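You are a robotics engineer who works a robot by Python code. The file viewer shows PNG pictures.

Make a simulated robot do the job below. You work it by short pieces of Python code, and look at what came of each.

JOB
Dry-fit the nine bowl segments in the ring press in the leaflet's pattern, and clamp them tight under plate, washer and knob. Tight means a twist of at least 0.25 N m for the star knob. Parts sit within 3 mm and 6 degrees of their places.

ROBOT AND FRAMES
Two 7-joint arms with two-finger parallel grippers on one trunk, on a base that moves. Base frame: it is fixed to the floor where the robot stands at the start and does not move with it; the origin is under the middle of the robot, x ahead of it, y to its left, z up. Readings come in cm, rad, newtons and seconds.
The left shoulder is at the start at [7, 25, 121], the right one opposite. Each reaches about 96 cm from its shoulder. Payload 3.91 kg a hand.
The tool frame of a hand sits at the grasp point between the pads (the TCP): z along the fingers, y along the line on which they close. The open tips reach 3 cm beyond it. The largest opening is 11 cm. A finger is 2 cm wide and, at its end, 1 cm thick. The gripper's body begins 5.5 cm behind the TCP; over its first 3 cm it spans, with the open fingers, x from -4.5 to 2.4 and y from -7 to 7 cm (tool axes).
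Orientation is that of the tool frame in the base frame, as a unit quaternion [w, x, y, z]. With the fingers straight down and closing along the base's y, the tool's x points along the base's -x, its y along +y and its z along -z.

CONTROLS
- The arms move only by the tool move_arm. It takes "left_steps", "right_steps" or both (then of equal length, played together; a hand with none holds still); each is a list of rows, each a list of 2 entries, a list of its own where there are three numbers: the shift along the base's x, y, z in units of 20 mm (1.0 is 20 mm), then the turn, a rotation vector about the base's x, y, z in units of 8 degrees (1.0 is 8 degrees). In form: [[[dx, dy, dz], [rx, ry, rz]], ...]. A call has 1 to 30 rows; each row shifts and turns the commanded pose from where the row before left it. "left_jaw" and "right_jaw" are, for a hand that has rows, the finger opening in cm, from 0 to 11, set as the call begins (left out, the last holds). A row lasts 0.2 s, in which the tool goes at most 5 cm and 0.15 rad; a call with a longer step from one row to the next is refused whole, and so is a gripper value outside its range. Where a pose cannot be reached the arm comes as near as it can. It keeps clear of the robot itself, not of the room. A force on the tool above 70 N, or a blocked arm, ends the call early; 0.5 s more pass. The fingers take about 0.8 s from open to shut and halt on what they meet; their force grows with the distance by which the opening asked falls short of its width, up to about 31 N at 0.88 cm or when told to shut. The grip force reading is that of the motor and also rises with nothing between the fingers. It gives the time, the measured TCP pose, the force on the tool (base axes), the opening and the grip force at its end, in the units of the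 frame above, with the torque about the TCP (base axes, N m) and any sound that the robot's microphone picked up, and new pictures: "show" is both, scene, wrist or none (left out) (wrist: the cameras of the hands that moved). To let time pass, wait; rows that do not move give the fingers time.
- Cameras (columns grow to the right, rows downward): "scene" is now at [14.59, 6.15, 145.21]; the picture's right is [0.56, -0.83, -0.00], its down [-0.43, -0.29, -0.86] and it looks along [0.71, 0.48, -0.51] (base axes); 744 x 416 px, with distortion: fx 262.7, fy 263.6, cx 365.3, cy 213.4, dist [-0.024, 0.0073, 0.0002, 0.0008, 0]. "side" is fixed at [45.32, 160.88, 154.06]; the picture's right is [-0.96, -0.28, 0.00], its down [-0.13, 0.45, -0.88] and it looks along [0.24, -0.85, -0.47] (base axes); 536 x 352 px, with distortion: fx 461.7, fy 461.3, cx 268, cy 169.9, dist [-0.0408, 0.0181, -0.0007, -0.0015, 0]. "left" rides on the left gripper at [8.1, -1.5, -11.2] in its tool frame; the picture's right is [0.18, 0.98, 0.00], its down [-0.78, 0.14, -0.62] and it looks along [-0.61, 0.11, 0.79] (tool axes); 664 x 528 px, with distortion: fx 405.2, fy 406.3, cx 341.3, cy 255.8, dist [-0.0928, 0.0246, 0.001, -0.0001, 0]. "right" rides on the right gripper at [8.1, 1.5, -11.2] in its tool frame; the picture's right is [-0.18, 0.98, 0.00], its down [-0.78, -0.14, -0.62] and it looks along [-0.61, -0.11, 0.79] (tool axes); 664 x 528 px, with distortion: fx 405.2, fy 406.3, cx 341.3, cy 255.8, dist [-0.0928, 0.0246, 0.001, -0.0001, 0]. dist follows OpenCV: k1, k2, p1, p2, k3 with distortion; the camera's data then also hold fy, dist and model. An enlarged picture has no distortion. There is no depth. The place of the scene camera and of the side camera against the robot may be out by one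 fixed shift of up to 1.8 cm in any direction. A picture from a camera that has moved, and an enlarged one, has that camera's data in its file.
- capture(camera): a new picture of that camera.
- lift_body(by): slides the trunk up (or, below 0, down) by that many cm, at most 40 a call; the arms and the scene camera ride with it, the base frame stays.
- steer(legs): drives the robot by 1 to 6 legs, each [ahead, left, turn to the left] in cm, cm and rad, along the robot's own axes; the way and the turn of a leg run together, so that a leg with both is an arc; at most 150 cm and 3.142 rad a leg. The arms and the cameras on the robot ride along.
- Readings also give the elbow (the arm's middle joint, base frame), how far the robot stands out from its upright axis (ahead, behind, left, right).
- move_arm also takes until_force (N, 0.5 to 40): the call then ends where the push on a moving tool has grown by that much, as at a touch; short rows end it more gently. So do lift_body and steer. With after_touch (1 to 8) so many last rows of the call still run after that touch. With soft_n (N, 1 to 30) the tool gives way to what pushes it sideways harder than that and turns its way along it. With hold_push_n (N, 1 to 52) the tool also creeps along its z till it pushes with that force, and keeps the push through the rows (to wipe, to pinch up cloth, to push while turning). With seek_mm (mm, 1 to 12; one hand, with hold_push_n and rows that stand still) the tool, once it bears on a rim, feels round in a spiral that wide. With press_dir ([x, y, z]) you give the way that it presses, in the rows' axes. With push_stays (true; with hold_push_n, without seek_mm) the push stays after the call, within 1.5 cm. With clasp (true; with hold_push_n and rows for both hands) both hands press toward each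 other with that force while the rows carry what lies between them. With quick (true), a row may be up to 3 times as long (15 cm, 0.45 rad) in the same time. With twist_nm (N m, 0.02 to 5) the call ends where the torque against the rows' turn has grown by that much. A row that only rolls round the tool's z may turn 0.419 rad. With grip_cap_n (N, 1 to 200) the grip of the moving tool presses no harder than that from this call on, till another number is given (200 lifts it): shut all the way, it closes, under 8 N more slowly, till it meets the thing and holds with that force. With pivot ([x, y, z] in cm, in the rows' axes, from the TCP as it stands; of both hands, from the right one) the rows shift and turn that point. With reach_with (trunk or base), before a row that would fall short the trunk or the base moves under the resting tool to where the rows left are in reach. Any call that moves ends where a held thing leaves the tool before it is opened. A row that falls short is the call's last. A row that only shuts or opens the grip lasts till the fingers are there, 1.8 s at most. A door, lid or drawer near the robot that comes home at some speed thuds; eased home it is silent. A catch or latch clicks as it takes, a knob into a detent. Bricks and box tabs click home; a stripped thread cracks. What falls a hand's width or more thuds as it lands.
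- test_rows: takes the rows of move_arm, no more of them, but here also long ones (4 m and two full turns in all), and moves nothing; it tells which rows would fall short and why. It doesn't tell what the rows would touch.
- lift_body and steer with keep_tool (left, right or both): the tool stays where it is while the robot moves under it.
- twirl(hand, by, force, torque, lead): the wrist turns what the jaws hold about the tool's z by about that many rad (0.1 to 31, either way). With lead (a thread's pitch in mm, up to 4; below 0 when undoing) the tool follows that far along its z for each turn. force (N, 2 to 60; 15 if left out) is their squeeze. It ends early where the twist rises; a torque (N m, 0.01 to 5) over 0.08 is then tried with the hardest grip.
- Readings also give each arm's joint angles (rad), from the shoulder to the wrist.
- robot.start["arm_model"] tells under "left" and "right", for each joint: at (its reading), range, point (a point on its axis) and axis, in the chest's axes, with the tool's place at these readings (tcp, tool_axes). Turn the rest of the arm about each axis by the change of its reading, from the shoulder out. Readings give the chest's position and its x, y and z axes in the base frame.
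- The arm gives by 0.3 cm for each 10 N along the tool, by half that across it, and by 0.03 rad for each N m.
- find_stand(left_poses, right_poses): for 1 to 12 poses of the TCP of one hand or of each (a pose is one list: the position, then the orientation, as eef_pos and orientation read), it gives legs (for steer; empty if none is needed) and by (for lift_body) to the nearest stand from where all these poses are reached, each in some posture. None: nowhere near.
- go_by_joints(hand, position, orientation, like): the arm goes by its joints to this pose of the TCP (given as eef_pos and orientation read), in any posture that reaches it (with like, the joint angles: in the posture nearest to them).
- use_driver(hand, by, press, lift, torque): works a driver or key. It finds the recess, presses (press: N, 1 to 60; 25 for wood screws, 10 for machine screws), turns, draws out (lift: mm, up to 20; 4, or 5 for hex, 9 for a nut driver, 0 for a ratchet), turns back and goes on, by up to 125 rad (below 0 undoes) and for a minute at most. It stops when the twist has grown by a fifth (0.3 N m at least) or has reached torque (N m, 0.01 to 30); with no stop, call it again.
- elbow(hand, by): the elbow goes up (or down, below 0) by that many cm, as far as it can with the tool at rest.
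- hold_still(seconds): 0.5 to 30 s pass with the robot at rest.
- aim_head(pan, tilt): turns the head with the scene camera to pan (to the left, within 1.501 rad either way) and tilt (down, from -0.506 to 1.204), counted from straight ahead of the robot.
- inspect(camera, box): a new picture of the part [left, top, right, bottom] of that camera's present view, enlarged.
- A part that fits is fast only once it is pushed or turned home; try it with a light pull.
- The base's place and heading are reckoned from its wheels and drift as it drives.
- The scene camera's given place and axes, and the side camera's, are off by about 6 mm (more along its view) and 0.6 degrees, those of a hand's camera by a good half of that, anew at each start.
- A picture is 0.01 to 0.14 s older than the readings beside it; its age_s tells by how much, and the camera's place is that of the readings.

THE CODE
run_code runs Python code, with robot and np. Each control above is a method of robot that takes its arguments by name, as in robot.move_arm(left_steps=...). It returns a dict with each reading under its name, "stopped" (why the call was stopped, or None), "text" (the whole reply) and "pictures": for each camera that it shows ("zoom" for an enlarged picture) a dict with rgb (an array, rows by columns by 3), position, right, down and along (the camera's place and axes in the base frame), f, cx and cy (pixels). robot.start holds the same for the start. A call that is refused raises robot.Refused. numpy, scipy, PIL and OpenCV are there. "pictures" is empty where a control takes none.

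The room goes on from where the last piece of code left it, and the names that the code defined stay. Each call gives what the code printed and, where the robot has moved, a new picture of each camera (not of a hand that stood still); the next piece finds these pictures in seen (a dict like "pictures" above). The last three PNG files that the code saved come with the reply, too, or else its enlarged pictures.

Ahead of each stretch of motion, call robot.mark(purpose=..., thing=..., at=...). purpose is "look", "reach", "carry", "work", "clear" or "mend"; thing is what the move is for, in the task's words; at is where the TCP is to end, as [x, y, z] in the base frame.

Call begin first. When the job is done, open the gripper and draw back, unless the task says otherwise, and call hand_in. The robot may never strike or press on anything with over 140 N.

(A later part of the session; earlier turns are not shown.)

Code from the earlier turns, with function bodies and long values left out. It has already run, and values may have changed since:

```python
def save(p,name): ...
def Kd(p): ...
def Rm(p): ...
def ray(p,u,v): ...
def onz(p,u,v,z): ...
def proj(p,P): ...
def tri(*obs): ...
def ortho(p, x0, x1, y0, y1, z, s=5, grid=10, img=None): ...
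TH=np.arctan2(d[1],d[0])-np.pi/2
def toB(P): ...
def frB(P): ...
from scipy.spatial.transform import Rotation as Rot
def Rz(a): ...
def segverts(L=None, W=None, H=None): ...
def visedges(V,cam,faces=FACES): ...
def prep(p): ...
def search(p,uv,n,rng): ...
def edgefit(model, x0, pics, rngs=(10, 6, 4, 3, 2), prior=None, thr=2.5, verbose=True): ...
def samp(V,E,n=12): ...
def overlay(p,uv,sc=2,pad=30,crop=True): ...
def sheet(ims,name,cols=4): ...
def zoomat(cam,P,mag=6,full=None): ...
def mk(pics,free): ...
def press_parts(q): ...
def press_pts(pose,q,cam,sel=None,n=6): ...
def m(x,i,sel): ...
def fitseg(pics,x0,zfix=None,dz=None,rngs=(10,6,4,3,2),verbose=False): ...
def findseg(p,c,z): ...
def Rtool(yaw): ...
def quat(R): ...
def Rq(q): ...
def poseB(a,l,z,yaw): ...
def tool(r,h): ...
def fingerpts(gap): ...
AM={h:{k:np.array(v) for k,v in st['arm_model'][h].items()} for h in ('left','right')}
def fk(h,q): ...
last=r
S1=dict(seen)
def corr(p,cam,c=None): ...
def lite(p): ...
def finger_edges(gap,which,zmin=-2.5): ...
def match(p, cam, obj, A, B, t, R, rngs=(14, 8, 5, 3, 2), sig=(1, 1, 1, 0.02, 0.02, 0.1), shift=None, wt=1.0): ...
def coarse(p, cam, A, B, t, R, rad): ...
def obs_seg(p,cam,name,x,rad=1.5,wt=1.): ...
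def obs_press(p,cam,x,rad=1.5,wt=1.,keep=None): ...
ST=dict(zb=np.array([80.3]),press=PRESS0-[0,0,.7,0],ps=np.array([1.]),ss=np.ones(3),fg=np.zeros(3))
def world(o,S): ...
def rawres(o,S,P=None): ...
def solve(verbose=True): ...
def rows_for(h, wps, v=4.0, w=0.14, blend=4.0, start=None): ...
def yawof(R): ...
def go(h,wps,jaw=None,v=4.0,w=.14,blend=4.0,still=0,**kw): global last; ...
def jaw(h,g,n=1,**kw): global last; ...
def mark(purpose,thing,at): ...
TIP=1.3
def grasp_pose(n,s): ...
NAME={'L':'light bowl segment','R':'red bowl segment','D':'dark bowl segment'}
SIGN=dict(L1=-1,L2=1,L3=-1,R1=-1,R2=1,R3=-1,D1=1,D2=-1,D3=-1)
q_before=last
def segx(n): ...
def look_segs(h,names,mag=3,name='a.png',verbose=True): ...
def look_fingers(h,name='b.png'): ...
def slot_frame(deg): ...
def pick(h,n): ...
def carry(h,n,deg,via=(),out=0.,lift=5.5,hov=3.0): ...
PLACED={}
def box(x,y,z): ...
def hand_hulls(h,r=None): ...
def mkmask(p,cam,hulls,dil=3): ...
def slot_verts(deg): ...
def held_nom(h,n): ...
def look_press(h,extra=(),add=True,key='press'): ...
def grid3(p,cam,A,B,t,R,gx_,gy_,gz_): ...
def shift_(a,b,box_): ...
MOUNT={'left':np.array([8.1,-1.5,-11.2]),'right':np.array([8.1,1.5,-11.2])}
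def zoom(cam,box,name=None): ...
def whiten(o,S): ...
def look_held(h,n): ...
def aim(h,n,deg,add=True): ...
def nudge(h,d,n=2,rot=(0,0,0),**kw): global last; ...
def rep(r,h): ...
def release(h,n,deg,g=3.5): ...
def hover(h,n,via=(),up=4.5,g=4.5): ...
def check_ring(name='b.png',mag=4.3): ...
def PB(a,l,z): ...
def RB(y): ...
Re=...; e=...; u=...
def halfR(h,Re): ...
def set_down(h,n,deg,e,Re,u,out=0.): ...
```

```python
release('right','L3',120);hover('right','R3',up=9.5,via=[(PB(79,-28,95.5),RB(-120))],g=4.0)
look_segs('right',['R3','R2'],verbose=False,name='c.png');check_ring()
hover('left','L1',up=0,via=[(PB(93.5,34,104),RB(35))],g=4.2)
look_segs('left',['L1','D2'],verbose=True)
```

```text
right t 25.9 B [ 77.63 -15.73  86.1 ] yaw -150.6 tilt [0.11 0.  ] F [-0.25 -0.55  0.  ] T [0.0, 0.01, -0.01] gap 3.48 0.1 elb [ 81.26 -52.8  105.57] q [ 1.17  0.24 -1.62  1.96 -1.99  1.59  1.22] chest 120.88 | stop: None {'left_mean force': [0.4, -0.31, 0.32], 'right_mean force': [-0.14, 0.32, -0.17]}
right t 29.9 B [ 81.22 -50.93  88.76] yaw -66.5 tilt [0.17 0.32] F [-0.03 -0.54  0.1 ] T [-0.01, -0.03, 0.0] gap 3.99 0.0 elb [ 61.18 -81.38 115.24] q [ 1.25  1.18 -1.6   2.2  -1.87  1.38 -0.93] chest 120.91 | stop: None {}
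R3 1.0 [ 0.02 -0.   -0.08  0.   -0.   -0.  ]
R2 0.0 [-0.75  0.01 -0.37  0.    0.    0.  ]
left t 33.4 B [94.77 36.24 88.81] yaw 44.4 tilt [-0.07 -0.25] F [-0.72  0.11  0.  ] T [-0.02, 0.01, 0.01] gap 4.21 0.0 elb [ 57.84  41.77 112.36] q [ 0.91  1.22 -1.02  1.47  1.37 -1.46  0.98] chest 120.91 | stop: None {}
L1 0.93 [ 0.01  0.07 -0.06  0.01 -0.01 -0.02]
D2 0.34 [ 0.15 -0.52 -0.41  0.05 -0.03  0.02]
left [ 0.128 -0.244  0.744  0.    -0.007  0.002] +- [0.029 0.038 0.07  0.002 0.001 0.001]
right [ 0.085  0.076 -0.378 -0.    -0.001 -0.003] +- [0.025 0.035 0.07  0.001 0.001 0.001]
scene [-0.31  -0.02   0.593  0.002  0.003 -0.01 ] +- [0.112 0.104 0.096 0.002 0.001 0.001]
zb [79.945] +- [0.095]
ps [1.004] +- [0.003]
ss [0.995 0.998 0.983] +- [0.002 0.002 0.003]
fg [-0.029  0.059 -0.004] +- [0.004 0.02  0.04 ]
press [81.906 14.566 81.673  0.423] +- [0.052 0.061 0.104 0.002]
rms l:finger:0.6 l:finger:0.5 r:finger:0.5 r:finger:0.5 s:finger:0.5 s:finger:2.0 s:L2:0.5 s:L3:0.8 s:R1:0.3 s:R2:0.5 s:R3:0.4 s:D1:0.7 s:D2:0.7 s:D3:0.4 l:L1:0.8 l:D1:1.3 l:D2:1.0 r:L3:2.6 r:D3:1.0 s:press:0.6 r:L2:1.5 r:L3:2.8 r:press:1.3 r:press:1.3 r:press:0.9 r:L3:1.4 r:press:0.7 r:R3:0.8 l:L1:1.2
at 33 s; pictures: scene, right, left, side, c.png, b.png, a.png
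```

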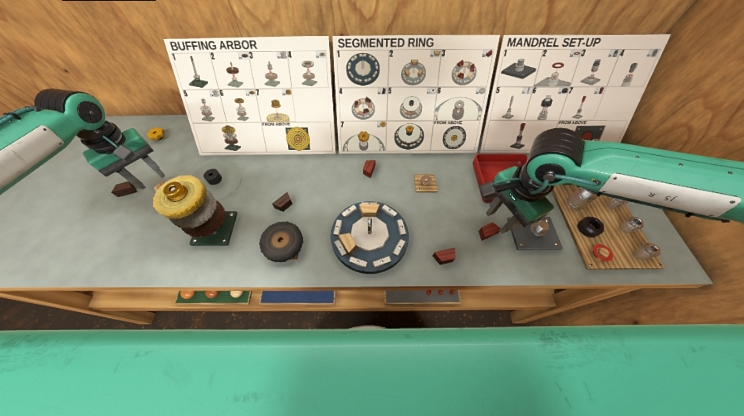

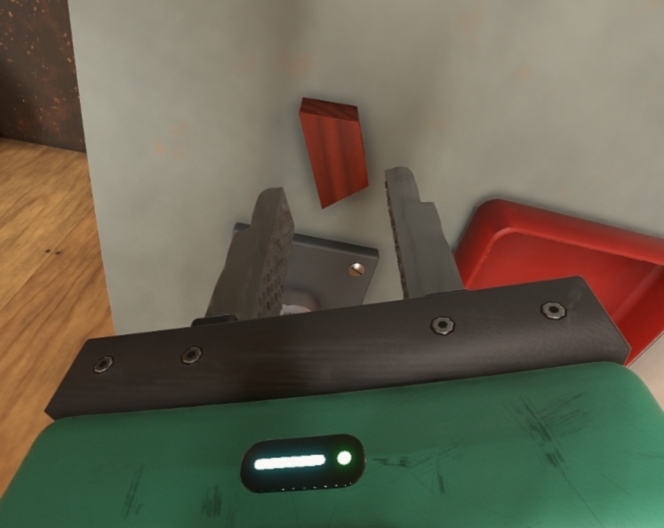

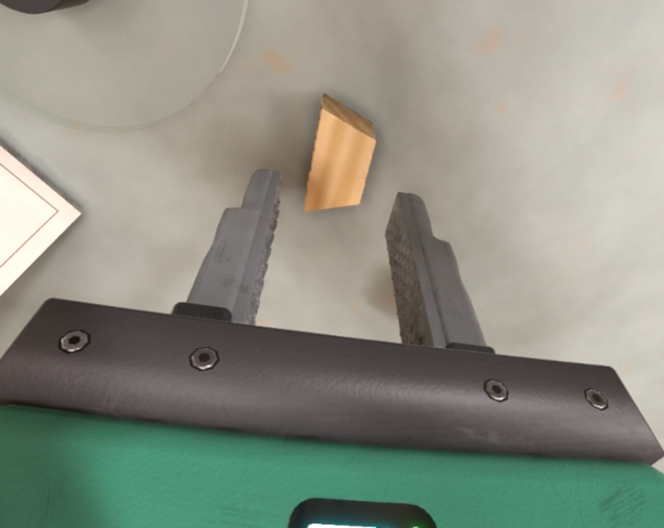

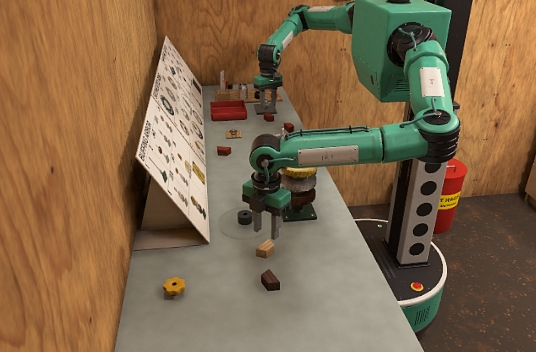

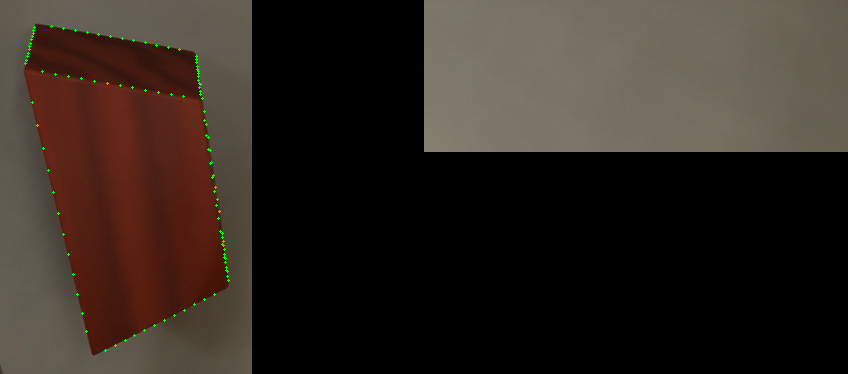

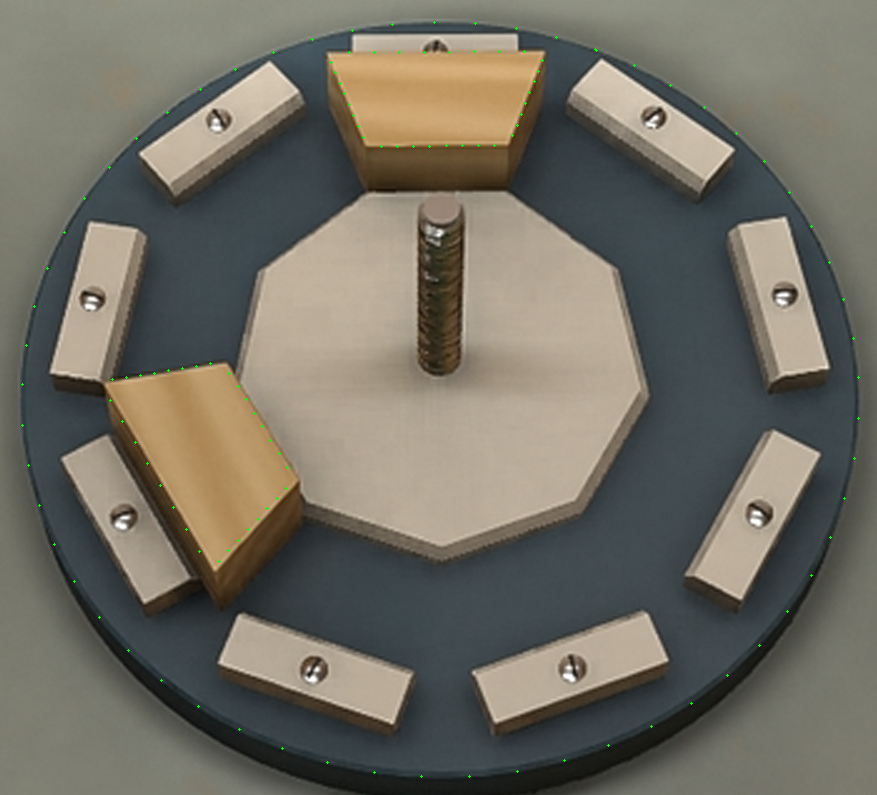

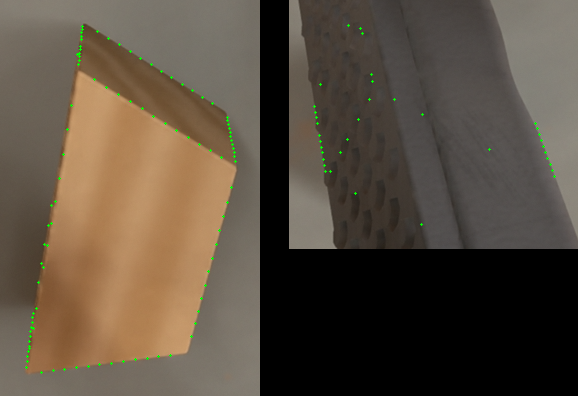

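```python
def simik(h,q,poses,r=None):
    r=r or last;C=np.array(r['chest position']);A=np.array(r['chest axes']);q=np.array(q,float);out=[]
    for p,R in poses:
        pc=A@(p-C);Rc=A@R
        for it in range(6):
            t,Rt,P,ax=fk(h,q);e=np.r_[(pc-t)/100,Rot.from_matrix(Rc@Rt.T).as_rotvec()]
            J=np.r_[np.cross(ax,t-P).T/100,ax.T];q=q+J.T@np.linalg.solve(J@J.T+1e-5*np.eye(6),e);q=np.clip(q,*AM[h]['range'].T)
        t,Rt,P,ax=fk(h,q);out.append((q.copy(),toB(P@A+C),np.linalg.norm(pc-t)))
    return out
o=simik('right',q_before['right_joint angles'],rows_for('right',[(PB(103.5,-29,89.3),RB(-63.3))],start=tool(q_before,'right'))[1]);print(o[-1][0],o[-1][1][3])
o=simik('left',q_before['left_joint angles'],rows_for('left',[(PB(93.5,34,104),RB(35)),(PB(94.8,36.3,88.8),RB(44.4))],start=tool(q_before,'left'))[1]);print(o[-1][0],o[-1][1][3])
def arbor_clear(P):
    pts=np.r_[np.linspace(P[1],P[3],20),np.linspace(P[3],P[5],20)];d=np.linalg.norm(pts[:,:2]-ARB[:2],axis=1)
    return min(np.hypot(np.maximum(d-2.3,0),np.maximum(pts[:,2]-ARB[2],0)).min(),np.hypot(np.maximum(d-5.5,0),np.maximum(pts[:,2]-ARB[2]+2,0)).min())
pl=dict(S1['left']);t_,R_=tool(q_before,'left');pl['position']=t_+R_@MOUNT['left']
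ARB=toB(tri((corr(pl,'left'),387,117.5),(corr(S1['scene'],'scene'),172.5,186.5))[0]);print(ARB)
W=[(PB(94.8,36.3,84.3),None),(PB(95,36.3,93),None),(PB(97,22,99),RB(30)),(PB(95,5,99),RB(15)),(PB(77.5,-26,96),RB(-30)),(PB(77.5,-26,86),RB(-30))]
ps=rows_for('left',W)[1]
for (q,P,e_),(p,R) in list(zip(simik('left',last['left_joint angles'],ps),ps))[::2]: print(toB(p),q,P[3],round(arbor_clear(P),1))
```

```text
[ 1.26  0.38 -1.41  1.38 -1.86  1.55 -1.07] [ 81.05 -58.45 109.65]
[ 0.83  1.19 -0.91  1.45  1.32 -1.5   0.96] [ 58.21  41.29 110.78]
[83.37 18.91 97.96]
[94.78 36.26 87.24] [ 0.89  1.2  -1.03  1.44  1.36 -1.44  0.97] [ 58.49  41.39 111.54] 17.6
[94.89 36.3  88.41] [ 0.91  1.2  -1.03  1.44  1.36 -1.46  0.97] [ 58.49  41.47 111.87] 18.3
[95.42 33.26 94.19] [ 0.99  1.2  -1.    1.53  1.37 -1.59  1.  ] [ 59.3   41.44 113.02] 20.5
[96.42 26.17 97.25] [ 1.06  1.12 -1.    1.63  1.36 -1.68  1.04] [ 62.26  40.04 112.56] 19.6
[96.6  18.73 98.97] [ 1.1   1.02 -1.01  1.72  1.35 -1.75  1.08] [ 65.57  38.03 111.82] 18.3
[95.7  10.96 99.  ] [ 1.12  0.91 -1.04  1.8   1.34 -1.78  1.15] [ 68.85  35.39 110.6 ] 16.4
[93.96  3.45 98.81] [ 1.13  0.8  -1.08  1.87  1.33 -1.81  1.19] [ 72.06  32.13 109.39] 14.6
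[90.26 -3.4  98.19] [ 1.13  0.69 -1.13  1.97  1.31 -1.83  1.22] [ 74.47  28.86 108.07] 12.7
[ 86.42 -10.2   97.53] [ 1.13  0.56 -1.18  2.03  1.29 -1.85  1.24] [ 77.12  24.31 106.75] 10.3
[ 82.58 -17.    96.87] [ 1.14  0.4  -1.25  2.04  1.27 -1.87  1.24] [ 79.53  18.48 105.63] 7.8
[ 78.85 -23.61  96.02] [ 1.14  0.23 -1.32  2.02  1.24 -1.87  1.22] [ 81.11  11.94 104.81] 8.5
[ 77.5 -26.   90.7] [ 1.08  0.19 -1.42  1.97  1.13 -1.79  1.17] [ 80.21  10.22 102.35] 7.4
[ 77.5 -26.   86. ] [ 1.02  0.2  -1.48  1.92  1.05 -1.72  1.14] [ 79.04  10.74 100.44] 5.8
at 33 s; pictures: none, as the robot has not moved
```

```python
def swivel(h,q,by):
    q=np.array(q,float);z0=fk(h,q)[2][3][2]
    for i in range(400):
        t,Rt,P,ax=fk(h,q)
        if (P[3][2]-z0-by)*np.sign(by)>=0: break
        J=np.r_[np.cross(ax,t-P).T/100,ax.T];n=np.linalg.svd(J)[2][-1]*.005
        if (fk(h,q+n)[2][3][2]-P[3][2])*by<0: n=-n
        q+=n
    return q
for by in (5,7,9):
    q0=swivel('left',last['left_joint angles'],by);o=simik('left',q0,ps)
    print(by,q0,min(arbor_clear(P) for q,P,e_ in o),o[-1][0],o[-1][1][3])
```

```text
5 [ 1.31  1.26 -1.57  1.47  1.52 -1.32  0.99] 13.477305538055225 [ 1.3   0.19 -1.75  1.92  1.24 -1.46  1.26] [ 83.24  10.28 109.86]
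7 [ 1.49  1.25 -1.8   1.47  1.58 -1.26  1.  ] 17.903865188590757 [ 1.42  0.16 -1.87  1.92  1.32 -1.33  1.3 ] [ 84.43   9.14 114.48]
9 [ 1.66  1.23 -2.03  1.47  1.65 -1.2   0.99] 18.003994678622266 [ 1.54  0.11 -1.98  1.92  1.39 -1.19  1.33] [ 85.06   7.45 119.04]
at 33 s; pictures: none, as the robot has not moved
```

```python
last=robot.elbow(hand='left',by=5.5);rep(last,'left')
look_segs('left',['L1'],verbose=False)
print(min(arbor_clear(P) for q,P,e_ in simik('left',last['left_joint angles'],ps)))
if pick('left','L1'):
    carry('left','L1',240,via=[(PB(97,22,97),RB(30)),(PB(95,5,98),RB(15)),(PB(78,-25.5,96),RB(-28))],lift=9,hov=2.0)
    e,Re,u=aim('left','L1',240)
```

```text
left t 34.9 B [94.76 36.26 88.79] yaw 44.4 tilt [-0.07 -0.25] F [0.39 0.37 0.  ] T [0.0, 0.0, -0.02] gap 4.21 0.1 elb [ 58.92  42.   117.83] q [ 1.34  1.26 -1.61  1.47  1.53 -1.31  0.99] chest 120.87 | stop: None {}
L1 0.91 [ 0.01  0.06 -0.13  0.01 -0.   -0.01]
14.177049321484697
left t 36.0 B [94.86 36.43 84.22] yaw 44.0 tilt [-0.25  0.07] F [-0.9   0.19 -0.3 ] T [0.01, 0.01, 0.0] gap 4.21 0.0 elb [ 60.    41.54 115.89] q [ 1.27  1.22 -1.62  1.41  1.52 -1.23  0.97] chest 120.87 | stop: None {}
left t 37.0 B [94.84 36.26 84.37] yaw 44.0 tilt [-0.26  0.19] F [0.49 0.11 1.6 ] T [0.01, 0.02, -0.02] gap 2.48 30.5 elb [ 60.34  41.44 116.45] q [ 1.27  1.22 -1.62  1.42  1.51 -1.23  0.98] chest 120.88 | stop: None {'left_mean force': [0.23, -0.05, 0.91], 'right_mean force': [0.25, 0.12, 0.0]}
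left t 42.6 B [ 77.43 -25.87  88.09] yaw -30.6 tilt [-0.11 -0.2 ] F [ 0.09 -0.04 -0.7 ] T [-0.02, 0.01, 0.01] gap 2.48 30.9 elb [ 83.82  10.39 111.78] q [ 1.34  0.2  -1.73  1.97  1.28 -1.47  1.27] chest 120.92 | stop: None {}
press 0.91 377 [ 0.02 -0.01  0.04] [-0.03  0.03 -0.17]
zb [79.94] press [81.91 14.57 81.68  0.42]
press 0.91 377 [ 0.01 -0.01  0.04] [-0.04  0.02 -0.11]
held 0.64 off(seg axes) [ 0.04 -0.03 -0.02] [-1.03 -0.51  0.59]
delta(seg axes) [ 0.05  0.19 -2.05]
at 43 s; pictures: scene, left, side, a.png
```

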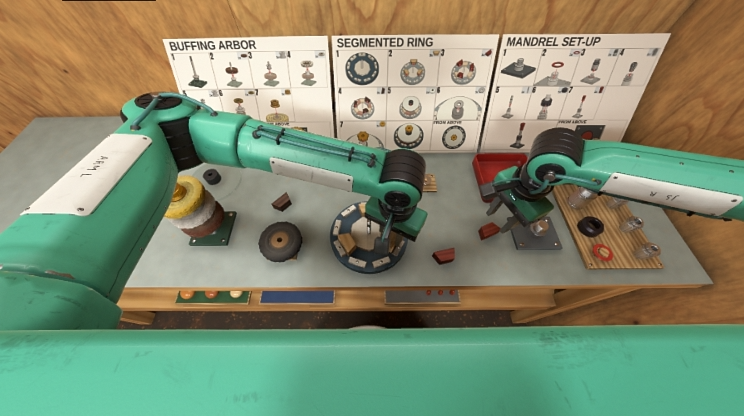

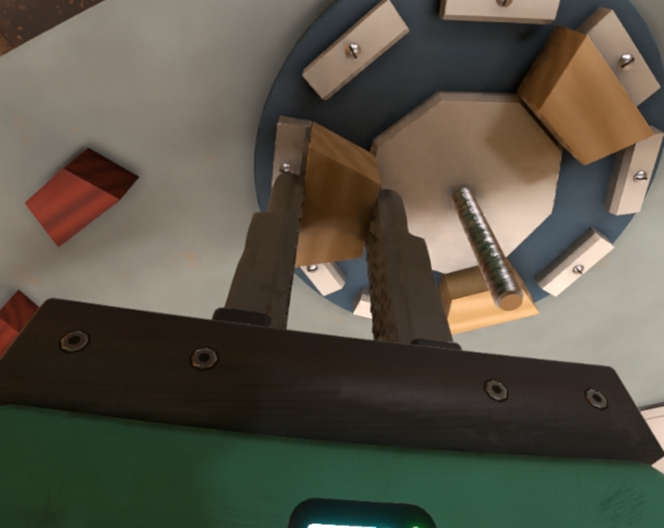

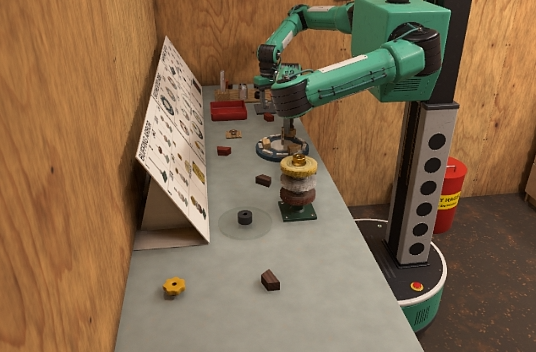

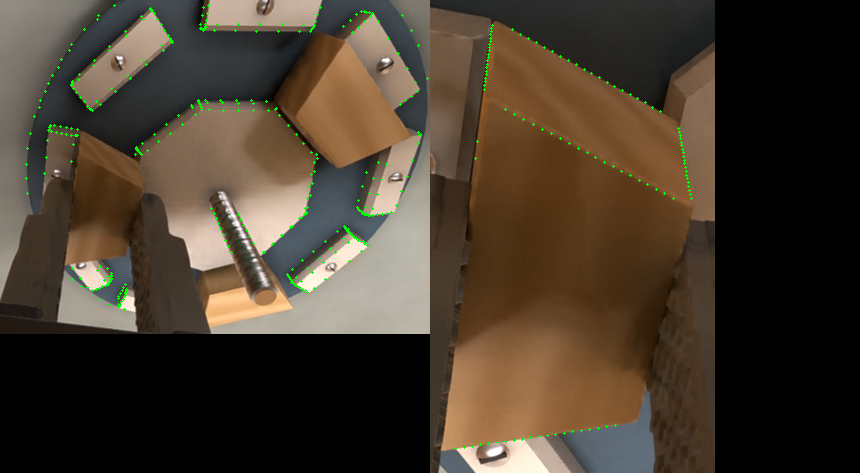

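```python
look_segs('left',['R2'],verbose=False)
if set_down('left','L1',240,e,Re,u):
    release('left','L1',240);hover('left','R1',up=8,via=[(PB(86,-25,94.5),RB(-26))],g=4.0)
    look_segs('left',['R1'],verbose=False);check_ring()
```

```text
R2 1.0 [ 0.04  0.   -0.09 -0.   -0.   -0.  ]
left t 43.9 B [ 77.65 -25.83  86.35] yaw -30.6 tilt [-0.15 -0.05] F [ 0.47 -0.66  0.  ] T [0.02, -0.02, 0.01] gap 2.48 30.8 elb [ 83.29  10.43 110.67] q [ 1.31  0.2  -1.75  1.94  1.25 -1.45  1.26] chest 120.92 | stop: None {}
press 0.9 350 [ 0.13 -0.    0.02] [-0.11  0.   -0.02]
held 0.63 off(seg axes) [ 0.06  0.03 -0.  ] [-0.63 -0.02  0.95]
delta(seg axes) [ 0.11  0.06 -0.34]
left t 44.5 B [ 77.6  -25.96  86.31] yaw -30.5 tilt [-0.1   0.05] F [-1.12  2.6   4.7 ] T [0.13, 0.03, 0.0] gap 2.48 31.3 elb [ 83.19  10.47 110.35] q [ 1.31  0.19 -1.76  1.94  1.25 -1.45  1.26] chest 120.93 | stop: None {}
press 0.91 337 [ 0.1  -0.01  0.21] [-0.02 -0.05  0.08]
held 0.64 off(seg axes) [0.05 0.02 0.01] [-0.75 -0.38  0.75]
delta(seg axes) [ 0.    0.03 -0.13]
left t 45.5 B [ 77.59 -25.94  86.34] yaw -30.5 tilt [-0.21 -0.15] F [0.83 0.61 0.9 ] T [-0.01, -0.01, -0.04] gap 3.49 0.0 elb [ 83.19  10.47 110.35] q [ 1.31  0.2  -1.76  1.94  1.25 -1.45  1.26] chest 120.92 | stop: None {'left_mean force': [0.03, -0.36, -0.04], 'right_mean force': [0.07, -0.06, 0.1]}
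left t 48.2 B [101.73 -21.17  88.12] yaw -17.6 tilt [0.12 0.32] F [0.  0.  0.6] T [0.0, 0.0, -0.01] gap 3.99 0.1 elb [ 83.66  11.27 113.05] q [ 1.37  0.21 -1.62  1.32  1.4  -1.44  0.82] chest 120.94 | stop: None {}
R1 1.0 [ 0.08  0.01 -0.2   0.01  0.01 -0.  ]
at 48 s; pictures: scene, left, side, a.png, b.png
```

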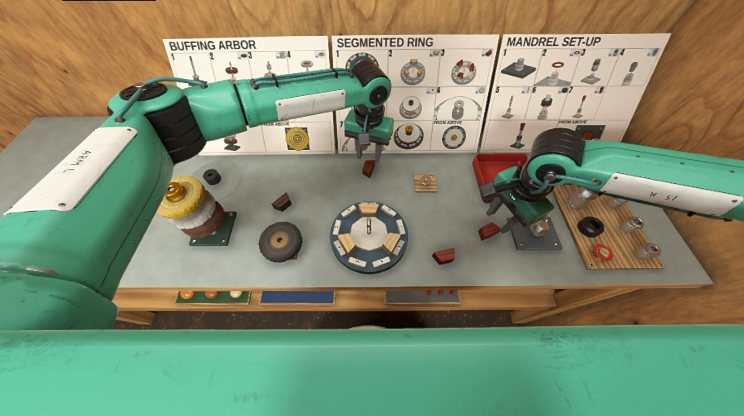

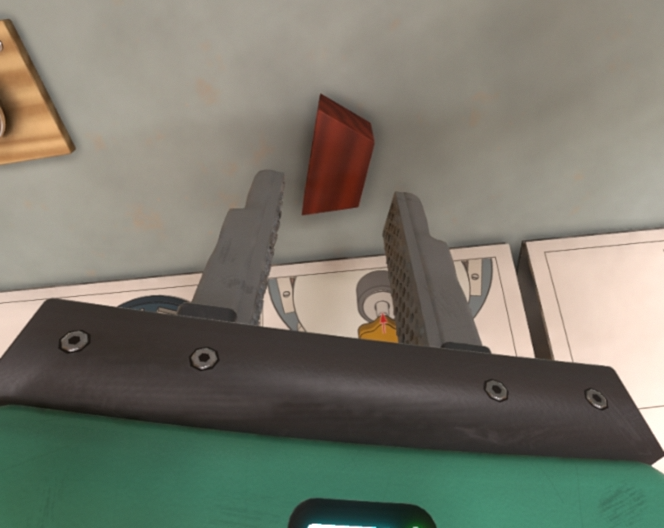

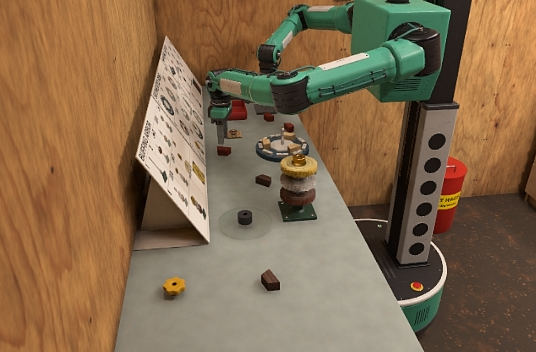

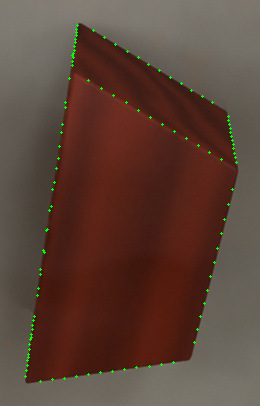

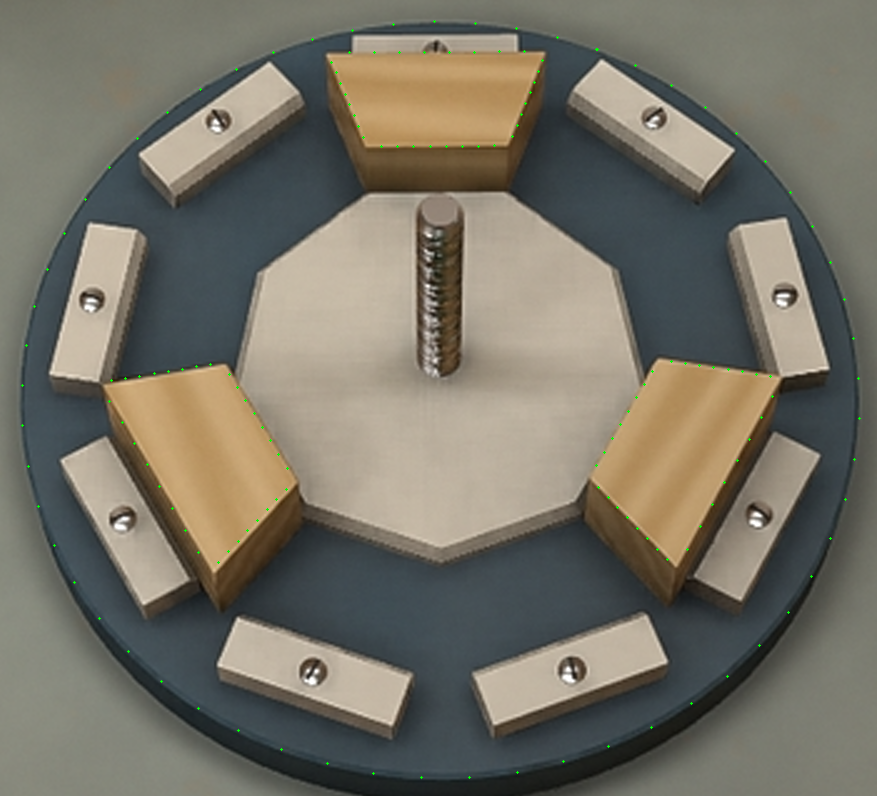

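```python
def side_off(n,deg):
    c,a,u=slot_frame(deg);tg=np.array([-u[1],u[0],0])
    return tg*.3 if n[0]=='R' else u*.6
def carry(h,n,deg,via=(),lift=7,hov=3.0):
    c,a,u=slot_frame(deg);R=Rtool(a-SIGN[n]*np.pi/2+.005);t,R0=tool(last,h);e=c+[0,0,TIP+3];o=side_off(n,deg)
    mark('carry',NAME[n[0]],e)
    return go(h,[(t+[0,0,lift],None)]+list(via)+[(e+o+[0,0,hov+1.5],R),(e+o+[0,0,hov],R)],blend=3)
if pick('left','R1'):
    carry('left','R1',280);e,Re,u=aim('left','R1',280)
    ok=set_down('left','R1',280,e,Re,side_off('R1',280),1.);print(ok)
```

```text
left t 49.2 B [101.81 -21.14  84.45] yaw -17.8 tilt [ 0.17 -0.19] F [-0.27 -0.1  -0.4 ] T [0.0, 0.0, -0.02] gap 3.99 0.2 elb [ 83.61  10.6  111.47] q [ 1.33  0.2  -1.66  1.28  1.37 -1.37  0.81] chest 120.89 | stop: None {}
left t 49.7 B [101.8  -21.11  84.45] yaw -17.8 tilt [ 0.11 -0.04] F [-0.02  0.45 -0.1 ] T [0.03, 0.01, -0.01] gap 2.49 31.3 elb [ 83.61  10.6  111.47] q [ 1.33  0.2  -1.66  1.28  1.38 -1.37  0.81] chest 120.89 | stop: None {'left_mean force': [-0.14, -0.31, 0.1], 'right_mean force': [0.4, -0.46, -0.09]}
left t 52.1 B [ 81.74 -26.61  89.22] yaw 9.9 tilt [ 0.34 -0.04] F [ 0.02 -0.67  1.1 ] T [-0.01, 0.0, 0.01] gap 2.49 30.6 elb [ 83.48  10.76 111.28] q [ 1.32  0.2  -1.66  1.86  1.29 -1.51  1.86] chest 120.71 | stop: None {}
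press 0.84 292 [ 0.03 -0.02  0.18] [-0.09 -0.14  0.  ]
zb [79.94] press [81.91 14.57 81.72  0.42]
press 0.84 294 [ 0.03 -0.02  0.15] [-0.06 -0.09  0.01]
held 0.51 off(seg axes) [ 0.1  -0.03 -0.03] [ 0.16 -0.    0.01]
delta(seg axes) [ 0.05 -0.19 -3.02]
left t 54.0 B [ 81.6  -26.82  86.44] yaw 9.8 tilt [-0.21  0.14] F [-0.61  2.26  0.3 ] T [0.08, 0.06, -0.05] gap 2.49 30.7 elb [ 83.    10.12 109.52] q [ 1.28  0.19 -1.68  1.83  1.25 -1.49  1.84] chest 120.71 | stop: None {}
press 0.87 289 [ 0.   -0.07 -0.01] [0.02 0.03 0.06]
held 0.42 off(seg axes) [ 0.02  0.03 -0.13] [ 0.01  0.01 -0.01]
delta(seg axes) [-0.05 -0.1  -0.3 ]
left t 54.6 B [ 81.57 -26.78  86.27] yaw 9.8 tilt [-0.1   0.13] F [1.08 1.16 2.4 ] T [0.11, -0.02, -0.03] gap 2.49 30.7 elb [ 82.82  10.04 109.26] q [ 1.28  0.19 -1.69  1.83  1.25 -1.49  1.84] chest 120.72 | stop: None {}
press 0.88 293 [ 0.03 -0.01 -0.03] [-0.14 -0.24 -0.03]
held 0.41 off(seg axes) [ 0.02 -0.04 -0.04] [ 0.  0. -0.]
delta(seg axes) [-0.05  0.03 -0.24]
True
at 55 s; pictures: scene, left, side, a.png
```

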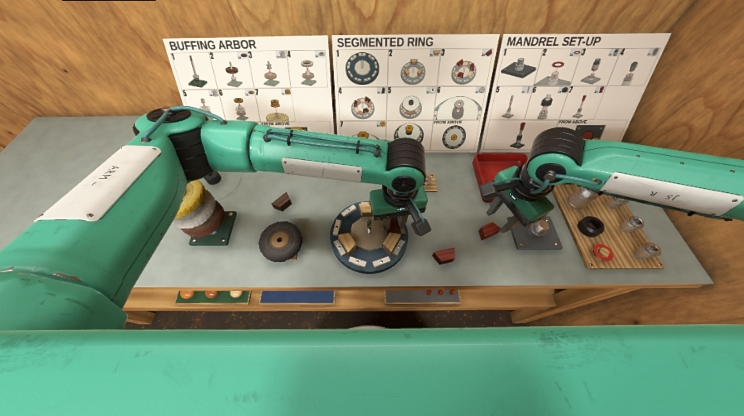

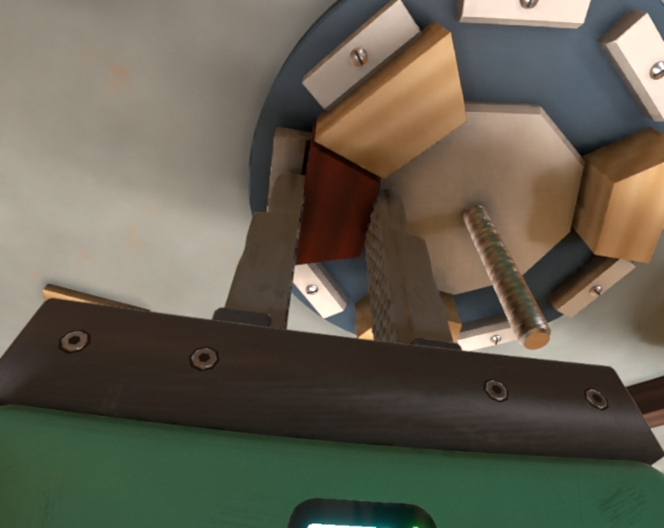

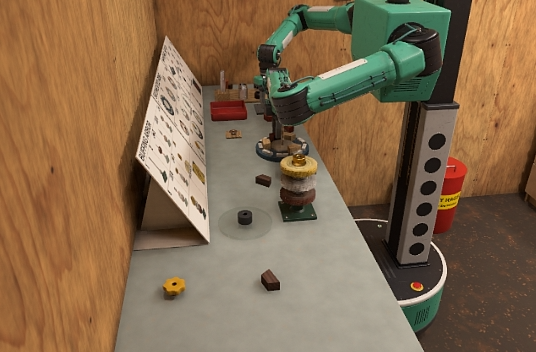

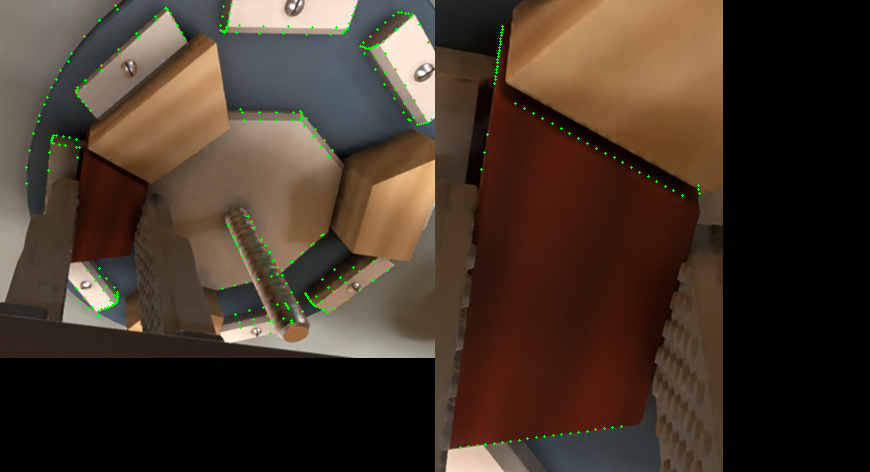

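```python
def go(h,wps,jaw=None,v=4.0,w=.14,blend=4.0,still=0,**kw):
    global last
    rows,ps=rows_for(h,wps,v,w,blend)
    if len(rows)>30 and v==4.0: rows,ps=rows_for(h,wps,4.8,.148,blend)
    if v>=3:
        o=simik(h,last[h+'_joint angles'],ps);cl=min(arbor_clear(P) for q,P,e_ in o);wl=min(P[3][1] for q,P,e_ in o);er=max(e_ for q,P,e_ in o)
        print(' rows',len(rows),'arbor %.1f elbow l %.1f ikerr %.2f'%(cl,wl,er));assert cl>9.5 and wl>-88 and er<.5
    rows+=[[[0,0,0],[0,0,0]]]*still
    for i in range(0,len(rows),30):
        a={h+'_steps':rows[i:i+30]}
        if jaw is not None: a[h+'_jaw']=jaw
        last=robot.move_arm(**a,**kw);rep(last,h)
        if last['stopped']: break
    return last
release('left','R1',280);hover('left','D2',up=9.5,via=[(PB(92,-2,97),RB(-20)),(PB(97,22,97),RB(-45))],g=4.0)
check_ring();look_segs('right',['R3'],verbose=False)
if pick('right','R3'):
    carry('right','R3',160,via=[(PB(74,-28,91.5),RB(-100))]);e,Re,u=aim('right','R3',160)
```

```text
left t 55.2 B [ 81.64 -26.91  86.15] yaw 9.8 tilt [-0.11  0.01] F [-0.17 -0.14 -0.4 ] T [0.02, -0.02, -0.03] gap 3.5 0.0 elb [ 82.99  10.1  109.  ] q [ 1.28  0.19 -1.69  1.83  1.25 -1.48  1.84] chest 120.71 | stop: None {'left_mean force': [-0.6, 0.93, 0.86], 'right_mean force': [-0.27, -0.18, 0.35]}
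 rows 24 arbor 13.7 elbow l 10.0 ikerr 0.00
left t 61.1 B [95.69 47.86 88.8 ] yaw -70.8 tilt [-0.33 -0.15] F [ 0.45 -0.21 -0.6 ] T [0.03, 0.03, 0.01] gap 4.0 0.1 elb [ 60.11  41.94 117.29] q [ 1.34  1.23 -1.6   1.12  1.61 -1.32 -1.35] chest 120.64 | stop: None {}
R3 0.94 [ 0.08  0.07 -0.12  0.    0.   -0.  ]
right t 62.3 B [ 81.29 -50.56  84.27] yaw -67.0 tilt [0. 0.] F [-0.28  0.35  0.7 ] T [-0.01, 0.01, -0.03] gap 3.99 0.1 elb [ 62.4  -80.51 113.72] q [ 1.2   1.14 -1.66  2.15 -1.95  1.3  -0.9 ] chest 120.64 | stop: None {}
right t 63.5 B [ 81.28 -50.53  84.29] yaw -67.0 tilt [0. 0.] F [-0.3   1.02  0.6 ] T [-0.01, -0.01, -0.02] gap 2.48 30.8 elb [ 62.4  -80.51 113.72] q [ 1.2   1.14 -1.66  2.15 -1.95  1.3  -0.9 ] chest 120.64 | stop: None {'left_mean force': [0.19, 0.06, -0.17], 'right_mean force': [-0.09, 0.16, 0.46]}
 rows 12 arbor 35.6 elbow l -81.1 ikerr 0.00
right t 67.1 B [ 74.71 -19.34  88.91] yaw -110.0 tilt [-0.21 -0.09] F [-0.82  0.38  0.8 ] T [0.04, -0.02, 0.03] gap 2.48 30.8 elb [ 80.69 -56.1  106.68] q [ 1.18  0.32 -1.59  2.12 -1.96  1.64  0.57] chest 120.79 | stop: None {}
press 0.86 163 [-0.02 -0.01  0.12] [ 0.21 -0.23  0.09]
zb [79.94] press [81.91 14.57 81.73  0.42]
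press 0.85 163 [-0.02 -0.01  0.1 ] [ 0.2  -0.23  0.08]
held 0.61 off(seg axes) [0.01 0.09 0.08] [-0.48  0.   -0.7 ]
delta(seg axes) [-0.08 -0.64 -2.86]
at 67 s; pictures: scene, right, left, side, b.png, a.png
```

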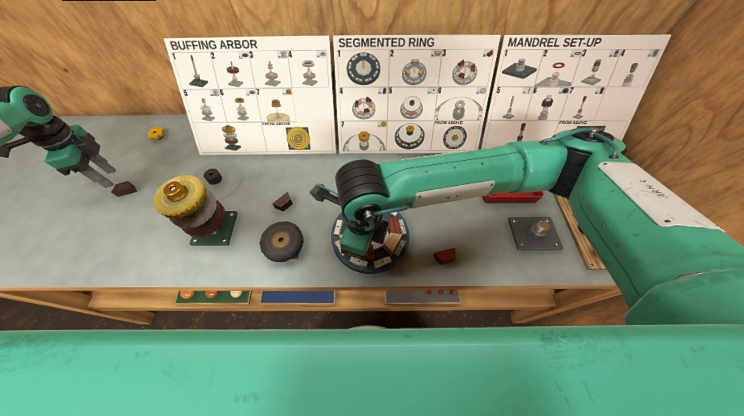

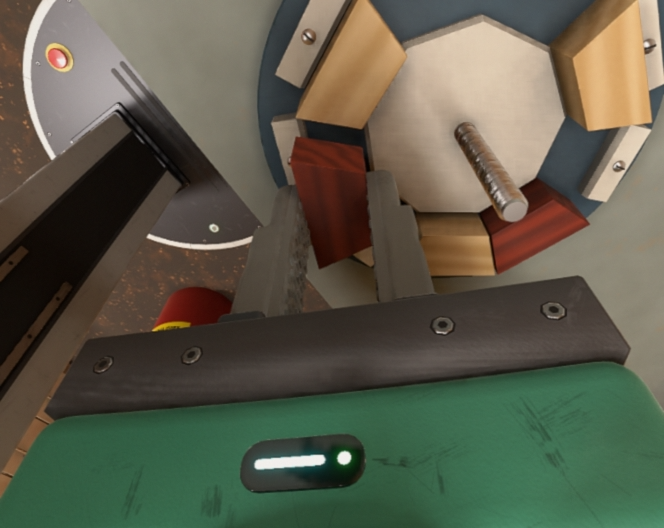

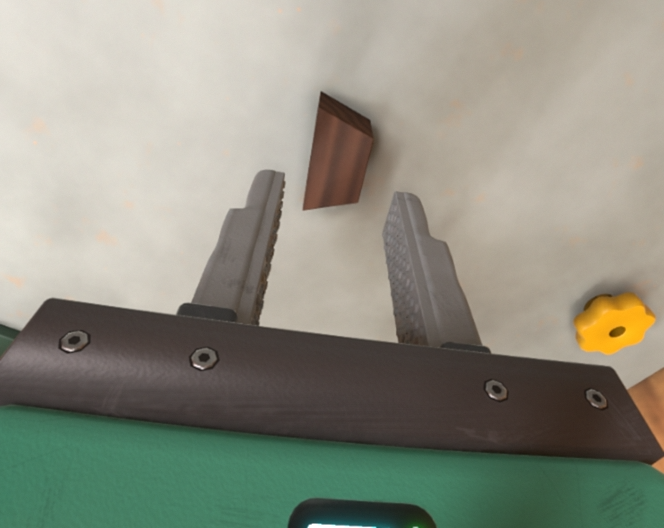

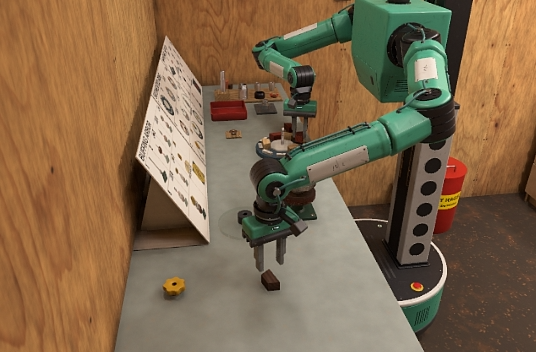

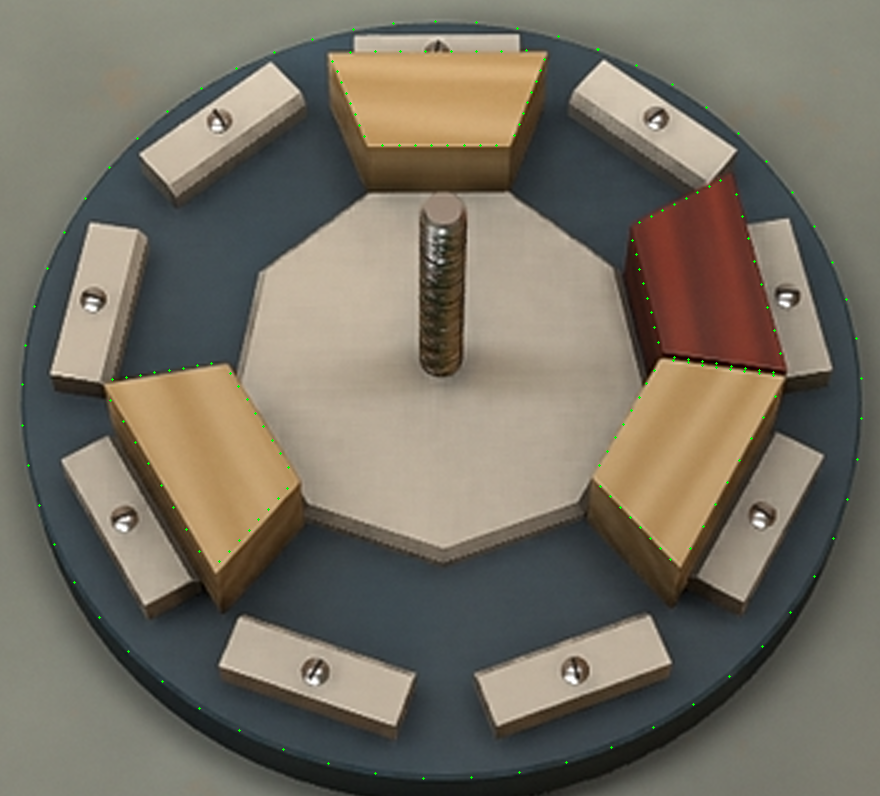

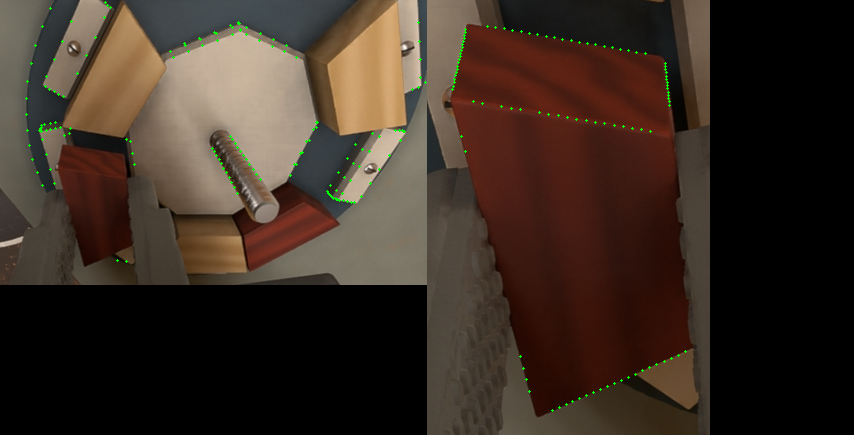

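```python
zknob=zoom('left',[544,270,664,366])
if set_down('right','R3',160,e,Re,side_off('R3',160),1.):
    release('right','R3',160);hover('right','R2',up=7,g=4.0)
    check_ring();look_segs('right',['R2'],verbose=False,name='c.png')
    if pick('right','R2'):
        carry('right','R2',40,via=[(PB(79.5,-29,96),RB(-65)),(PB(84.7,-17.5,96),RB(-52))]);e,Re,u=aim('right','R2',40)
```

```text
right t 69.2 B [ 74.97 -18.67  86.43] yaw -110.5 tilt [ 0.13 -0.32] F [0.66 0.25 0.1 ] T [0.01, -0.01, 0.02] gap 2.48 31.4 elb [ 80.51 -55.25 104.9 ] q [ 1.15  0.3  -1.63  2.08 -2.01  1.61  0.56] chest 120.79 | stop: None {}
press 0.92 202 [-0.09  0.01 -0.05] [ 0.2  -0.13 -0.01]
held 0.41 off(seg axes) [0.03 0.06 0.05] [-0.01 -0.01 -0.8 ]
delta(seg axes) [ 0.    0.11 -0.49]
right t 69.9 B [ 75.02 -18.71  86.09] yaw -110.5 tilt [ 0.09 -0.21] F [-0.86  0.28  0.1 ] T [-0.03, -0.02, -0.02] gap 2.48 30.5 elb [ 80.4  -55.56 105.16] q [ 1.15  0.3  -1.63  2.08 -2.02  1.61  0.56] chest 120.79 | stop: None {}
press 0.87 192 [-0.    0.07  0.01] [ 0.06 -0.23  0.01]
held 0.41 off(seg axes) [-0.05 -0.23  0.43] [-2.4   0.01 -0.54]
delta(seg axes) [ 0.04  0.29 -0.48]
at 70 s; pictures: scene, right, side, a.png
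```

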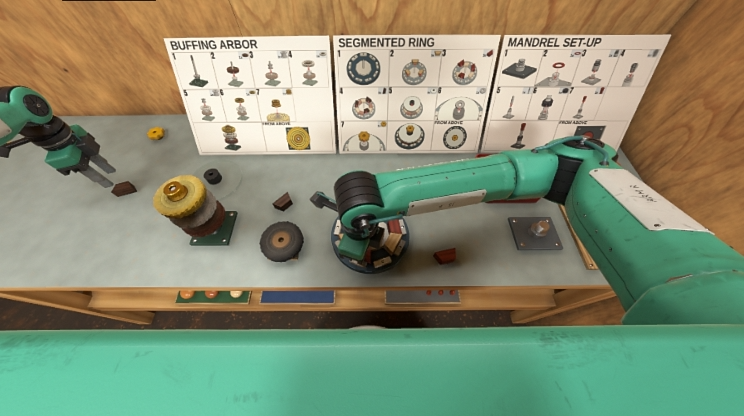

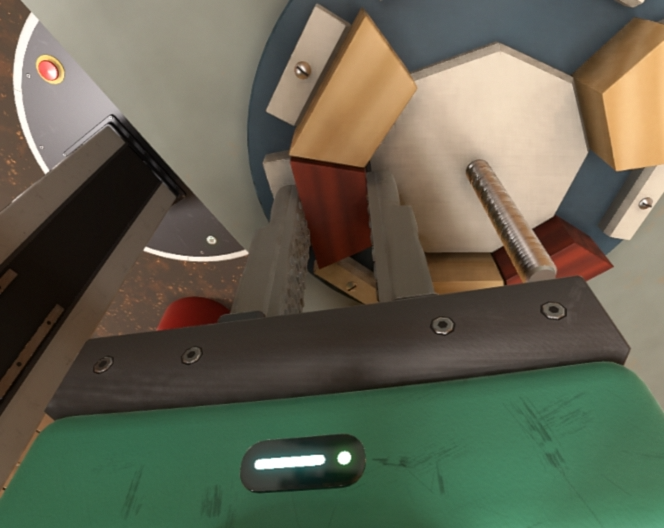

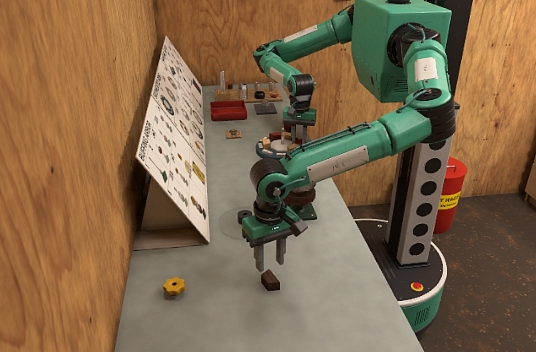

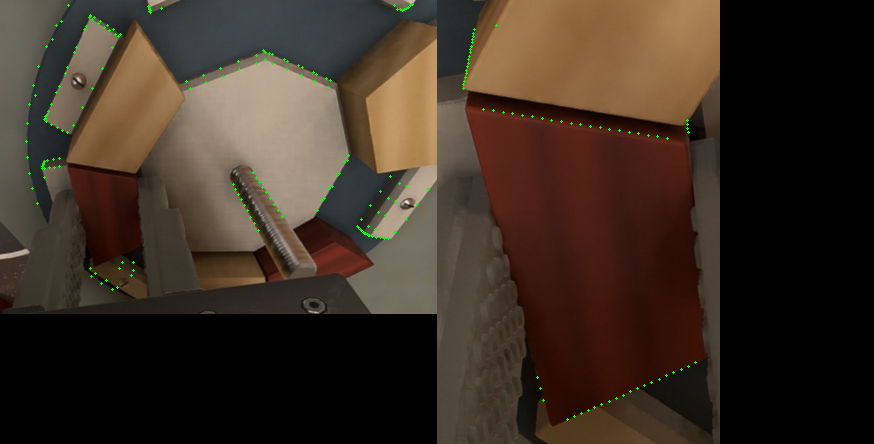

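```python
OFF={}
def aim(h,n,deg,add=True):
    t,R=held_nom(h,n)
    if add: look_press(h,[segverts()@R.T+t]);solve(False)
    o1=look_press(h,[segverts()@R.T+t],add=False)
    if add: OFF[n]=look_held(h,n)
    o2=OFF[n];sheet([o1['im'],o2['im']],'a.png')
    c,a,u=slot_frame(deg);a+=o1['x'][5]*.5;c=c+o1['x'][:3]
    off=o2['off'].copy();off[0]*=.5;assert np.abs(off).max()<.3
    e=c-Rz(a)@off+[0,0,TIP+3];print('delta(seg axes)',(e-tool(last,h)[0])@Rz(a))
    return e,Rtool(a-SIGN[n]*np.pi/2),u
release('right','R3',160);hover('right','R2',up=7,g=4.0)
check_ring();look_segs('right',['R2'],verbose=False,name='c.png')
if pick('right','R2'):
    carry('right','R2',40,via=[(PB(79.5,-29,96),RB(-65)),(PB(84.7,-17.5,96),RB(-52))]);e,Re,u=aim('right','R2',40)
```

```text
right t 70.5 B [ 75.02 -18.72  86.12] yaw -110.6 tilt [-0.02 -0.26] F [-0.77 -0.97 -0.2 ] T [0.01, -0.02, 0.02] gap 3.49 0.1 elb [ 80.4  -55.56 105.16] q [ 1.15  0.3  -1.63  2.08 -2.02  1.61  0.56] chest 120.79 | stop: None {'left_mean force': [-0.16, -0.17, 0.24], 'right_mean force': [-0.07, 0.03, 0.0]}
 rows 9 arbor 34.7 elbow l -75.3 ikerr 0.00
right t 72.8 B [ 74.37 -38.8   88.74] yaw -77.1 tilt [0.02 0.16] F [-0.17 -0.36  0.4 ] T [-0.01, 0.0, 0.0] gap 4.0 0.2 elb [ 69.82 -75.28 111.74] q [ 1.23  0.9  -1.66  2.38 -1.99  1.48 -0.29] chest 121.05 | stop: None {}
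R2 1.0 [ 0.12  0.09  0.03 -0.   -0.   -0.  ]
right t 74.0 B [ 74.56 -38.83  84.24] yaw -77.3 tilt [0.02 0.16] F [ 0.08  0.18 -0.6 ] T [0.01, 0.01, -0.02] gap 4.0 0.1 elb [ 69.14 -75.   110.08] q [ 1.15  0.89 -1.7   2.31 -2.09  1.42 -0.31] chest 121.04 | stop: None {}
right t 74.6 B [ 74.54 -38.85  84.28] yaw -77.3 tilt [0.02 0.16] F [0.08 0.41 1.  ] T [0.02, -0.01, -0.01] gap 2.49 31.3 elb [ 69.14 -75.   110.08] q [ 1.15  0.89 -1.7   2.31 -2.09  1.42 -0.31] chest 121.04 | stop: None {'left_mean force': [0.12, -0.02, -0.17], 'right_mean force': [-0.18, -0.12, -0.11]}
 rows 12 arbor 32.7 elbow l -75.4 ikerr 0.00
right t 77.5 B [ 84.96 -16.82  88.92] yaw -50.4 tilt [-0.18  0.14] F [ 0.11 -0.71  0.4 ] T [0.0, 0.01, 0.05] gap 2.49 30.9 elb [ 82.89 -53.74 110.7 ] q [ 1.31  0.27 -1.63  1.83 -1.85  1.51 -0.69] chest 120.86 | stop: None {}
press 0.91 257 [-0.05 -0.11 -0.03] [ 0.08 -0.09 -0.06]
press 0.91 256 [-0.04 -0.09 -0.03] [ 0.08 -0.08 -0.05]
held 0.62 off(seg axes) [-0.02  0.05  0.11] [-0.24  0.   -0.37]
delta(seg axes) [-0.2  -0.43 -3.02]
at 77 s; pictures: scene, right, side, b.png, c.png, a.png
```

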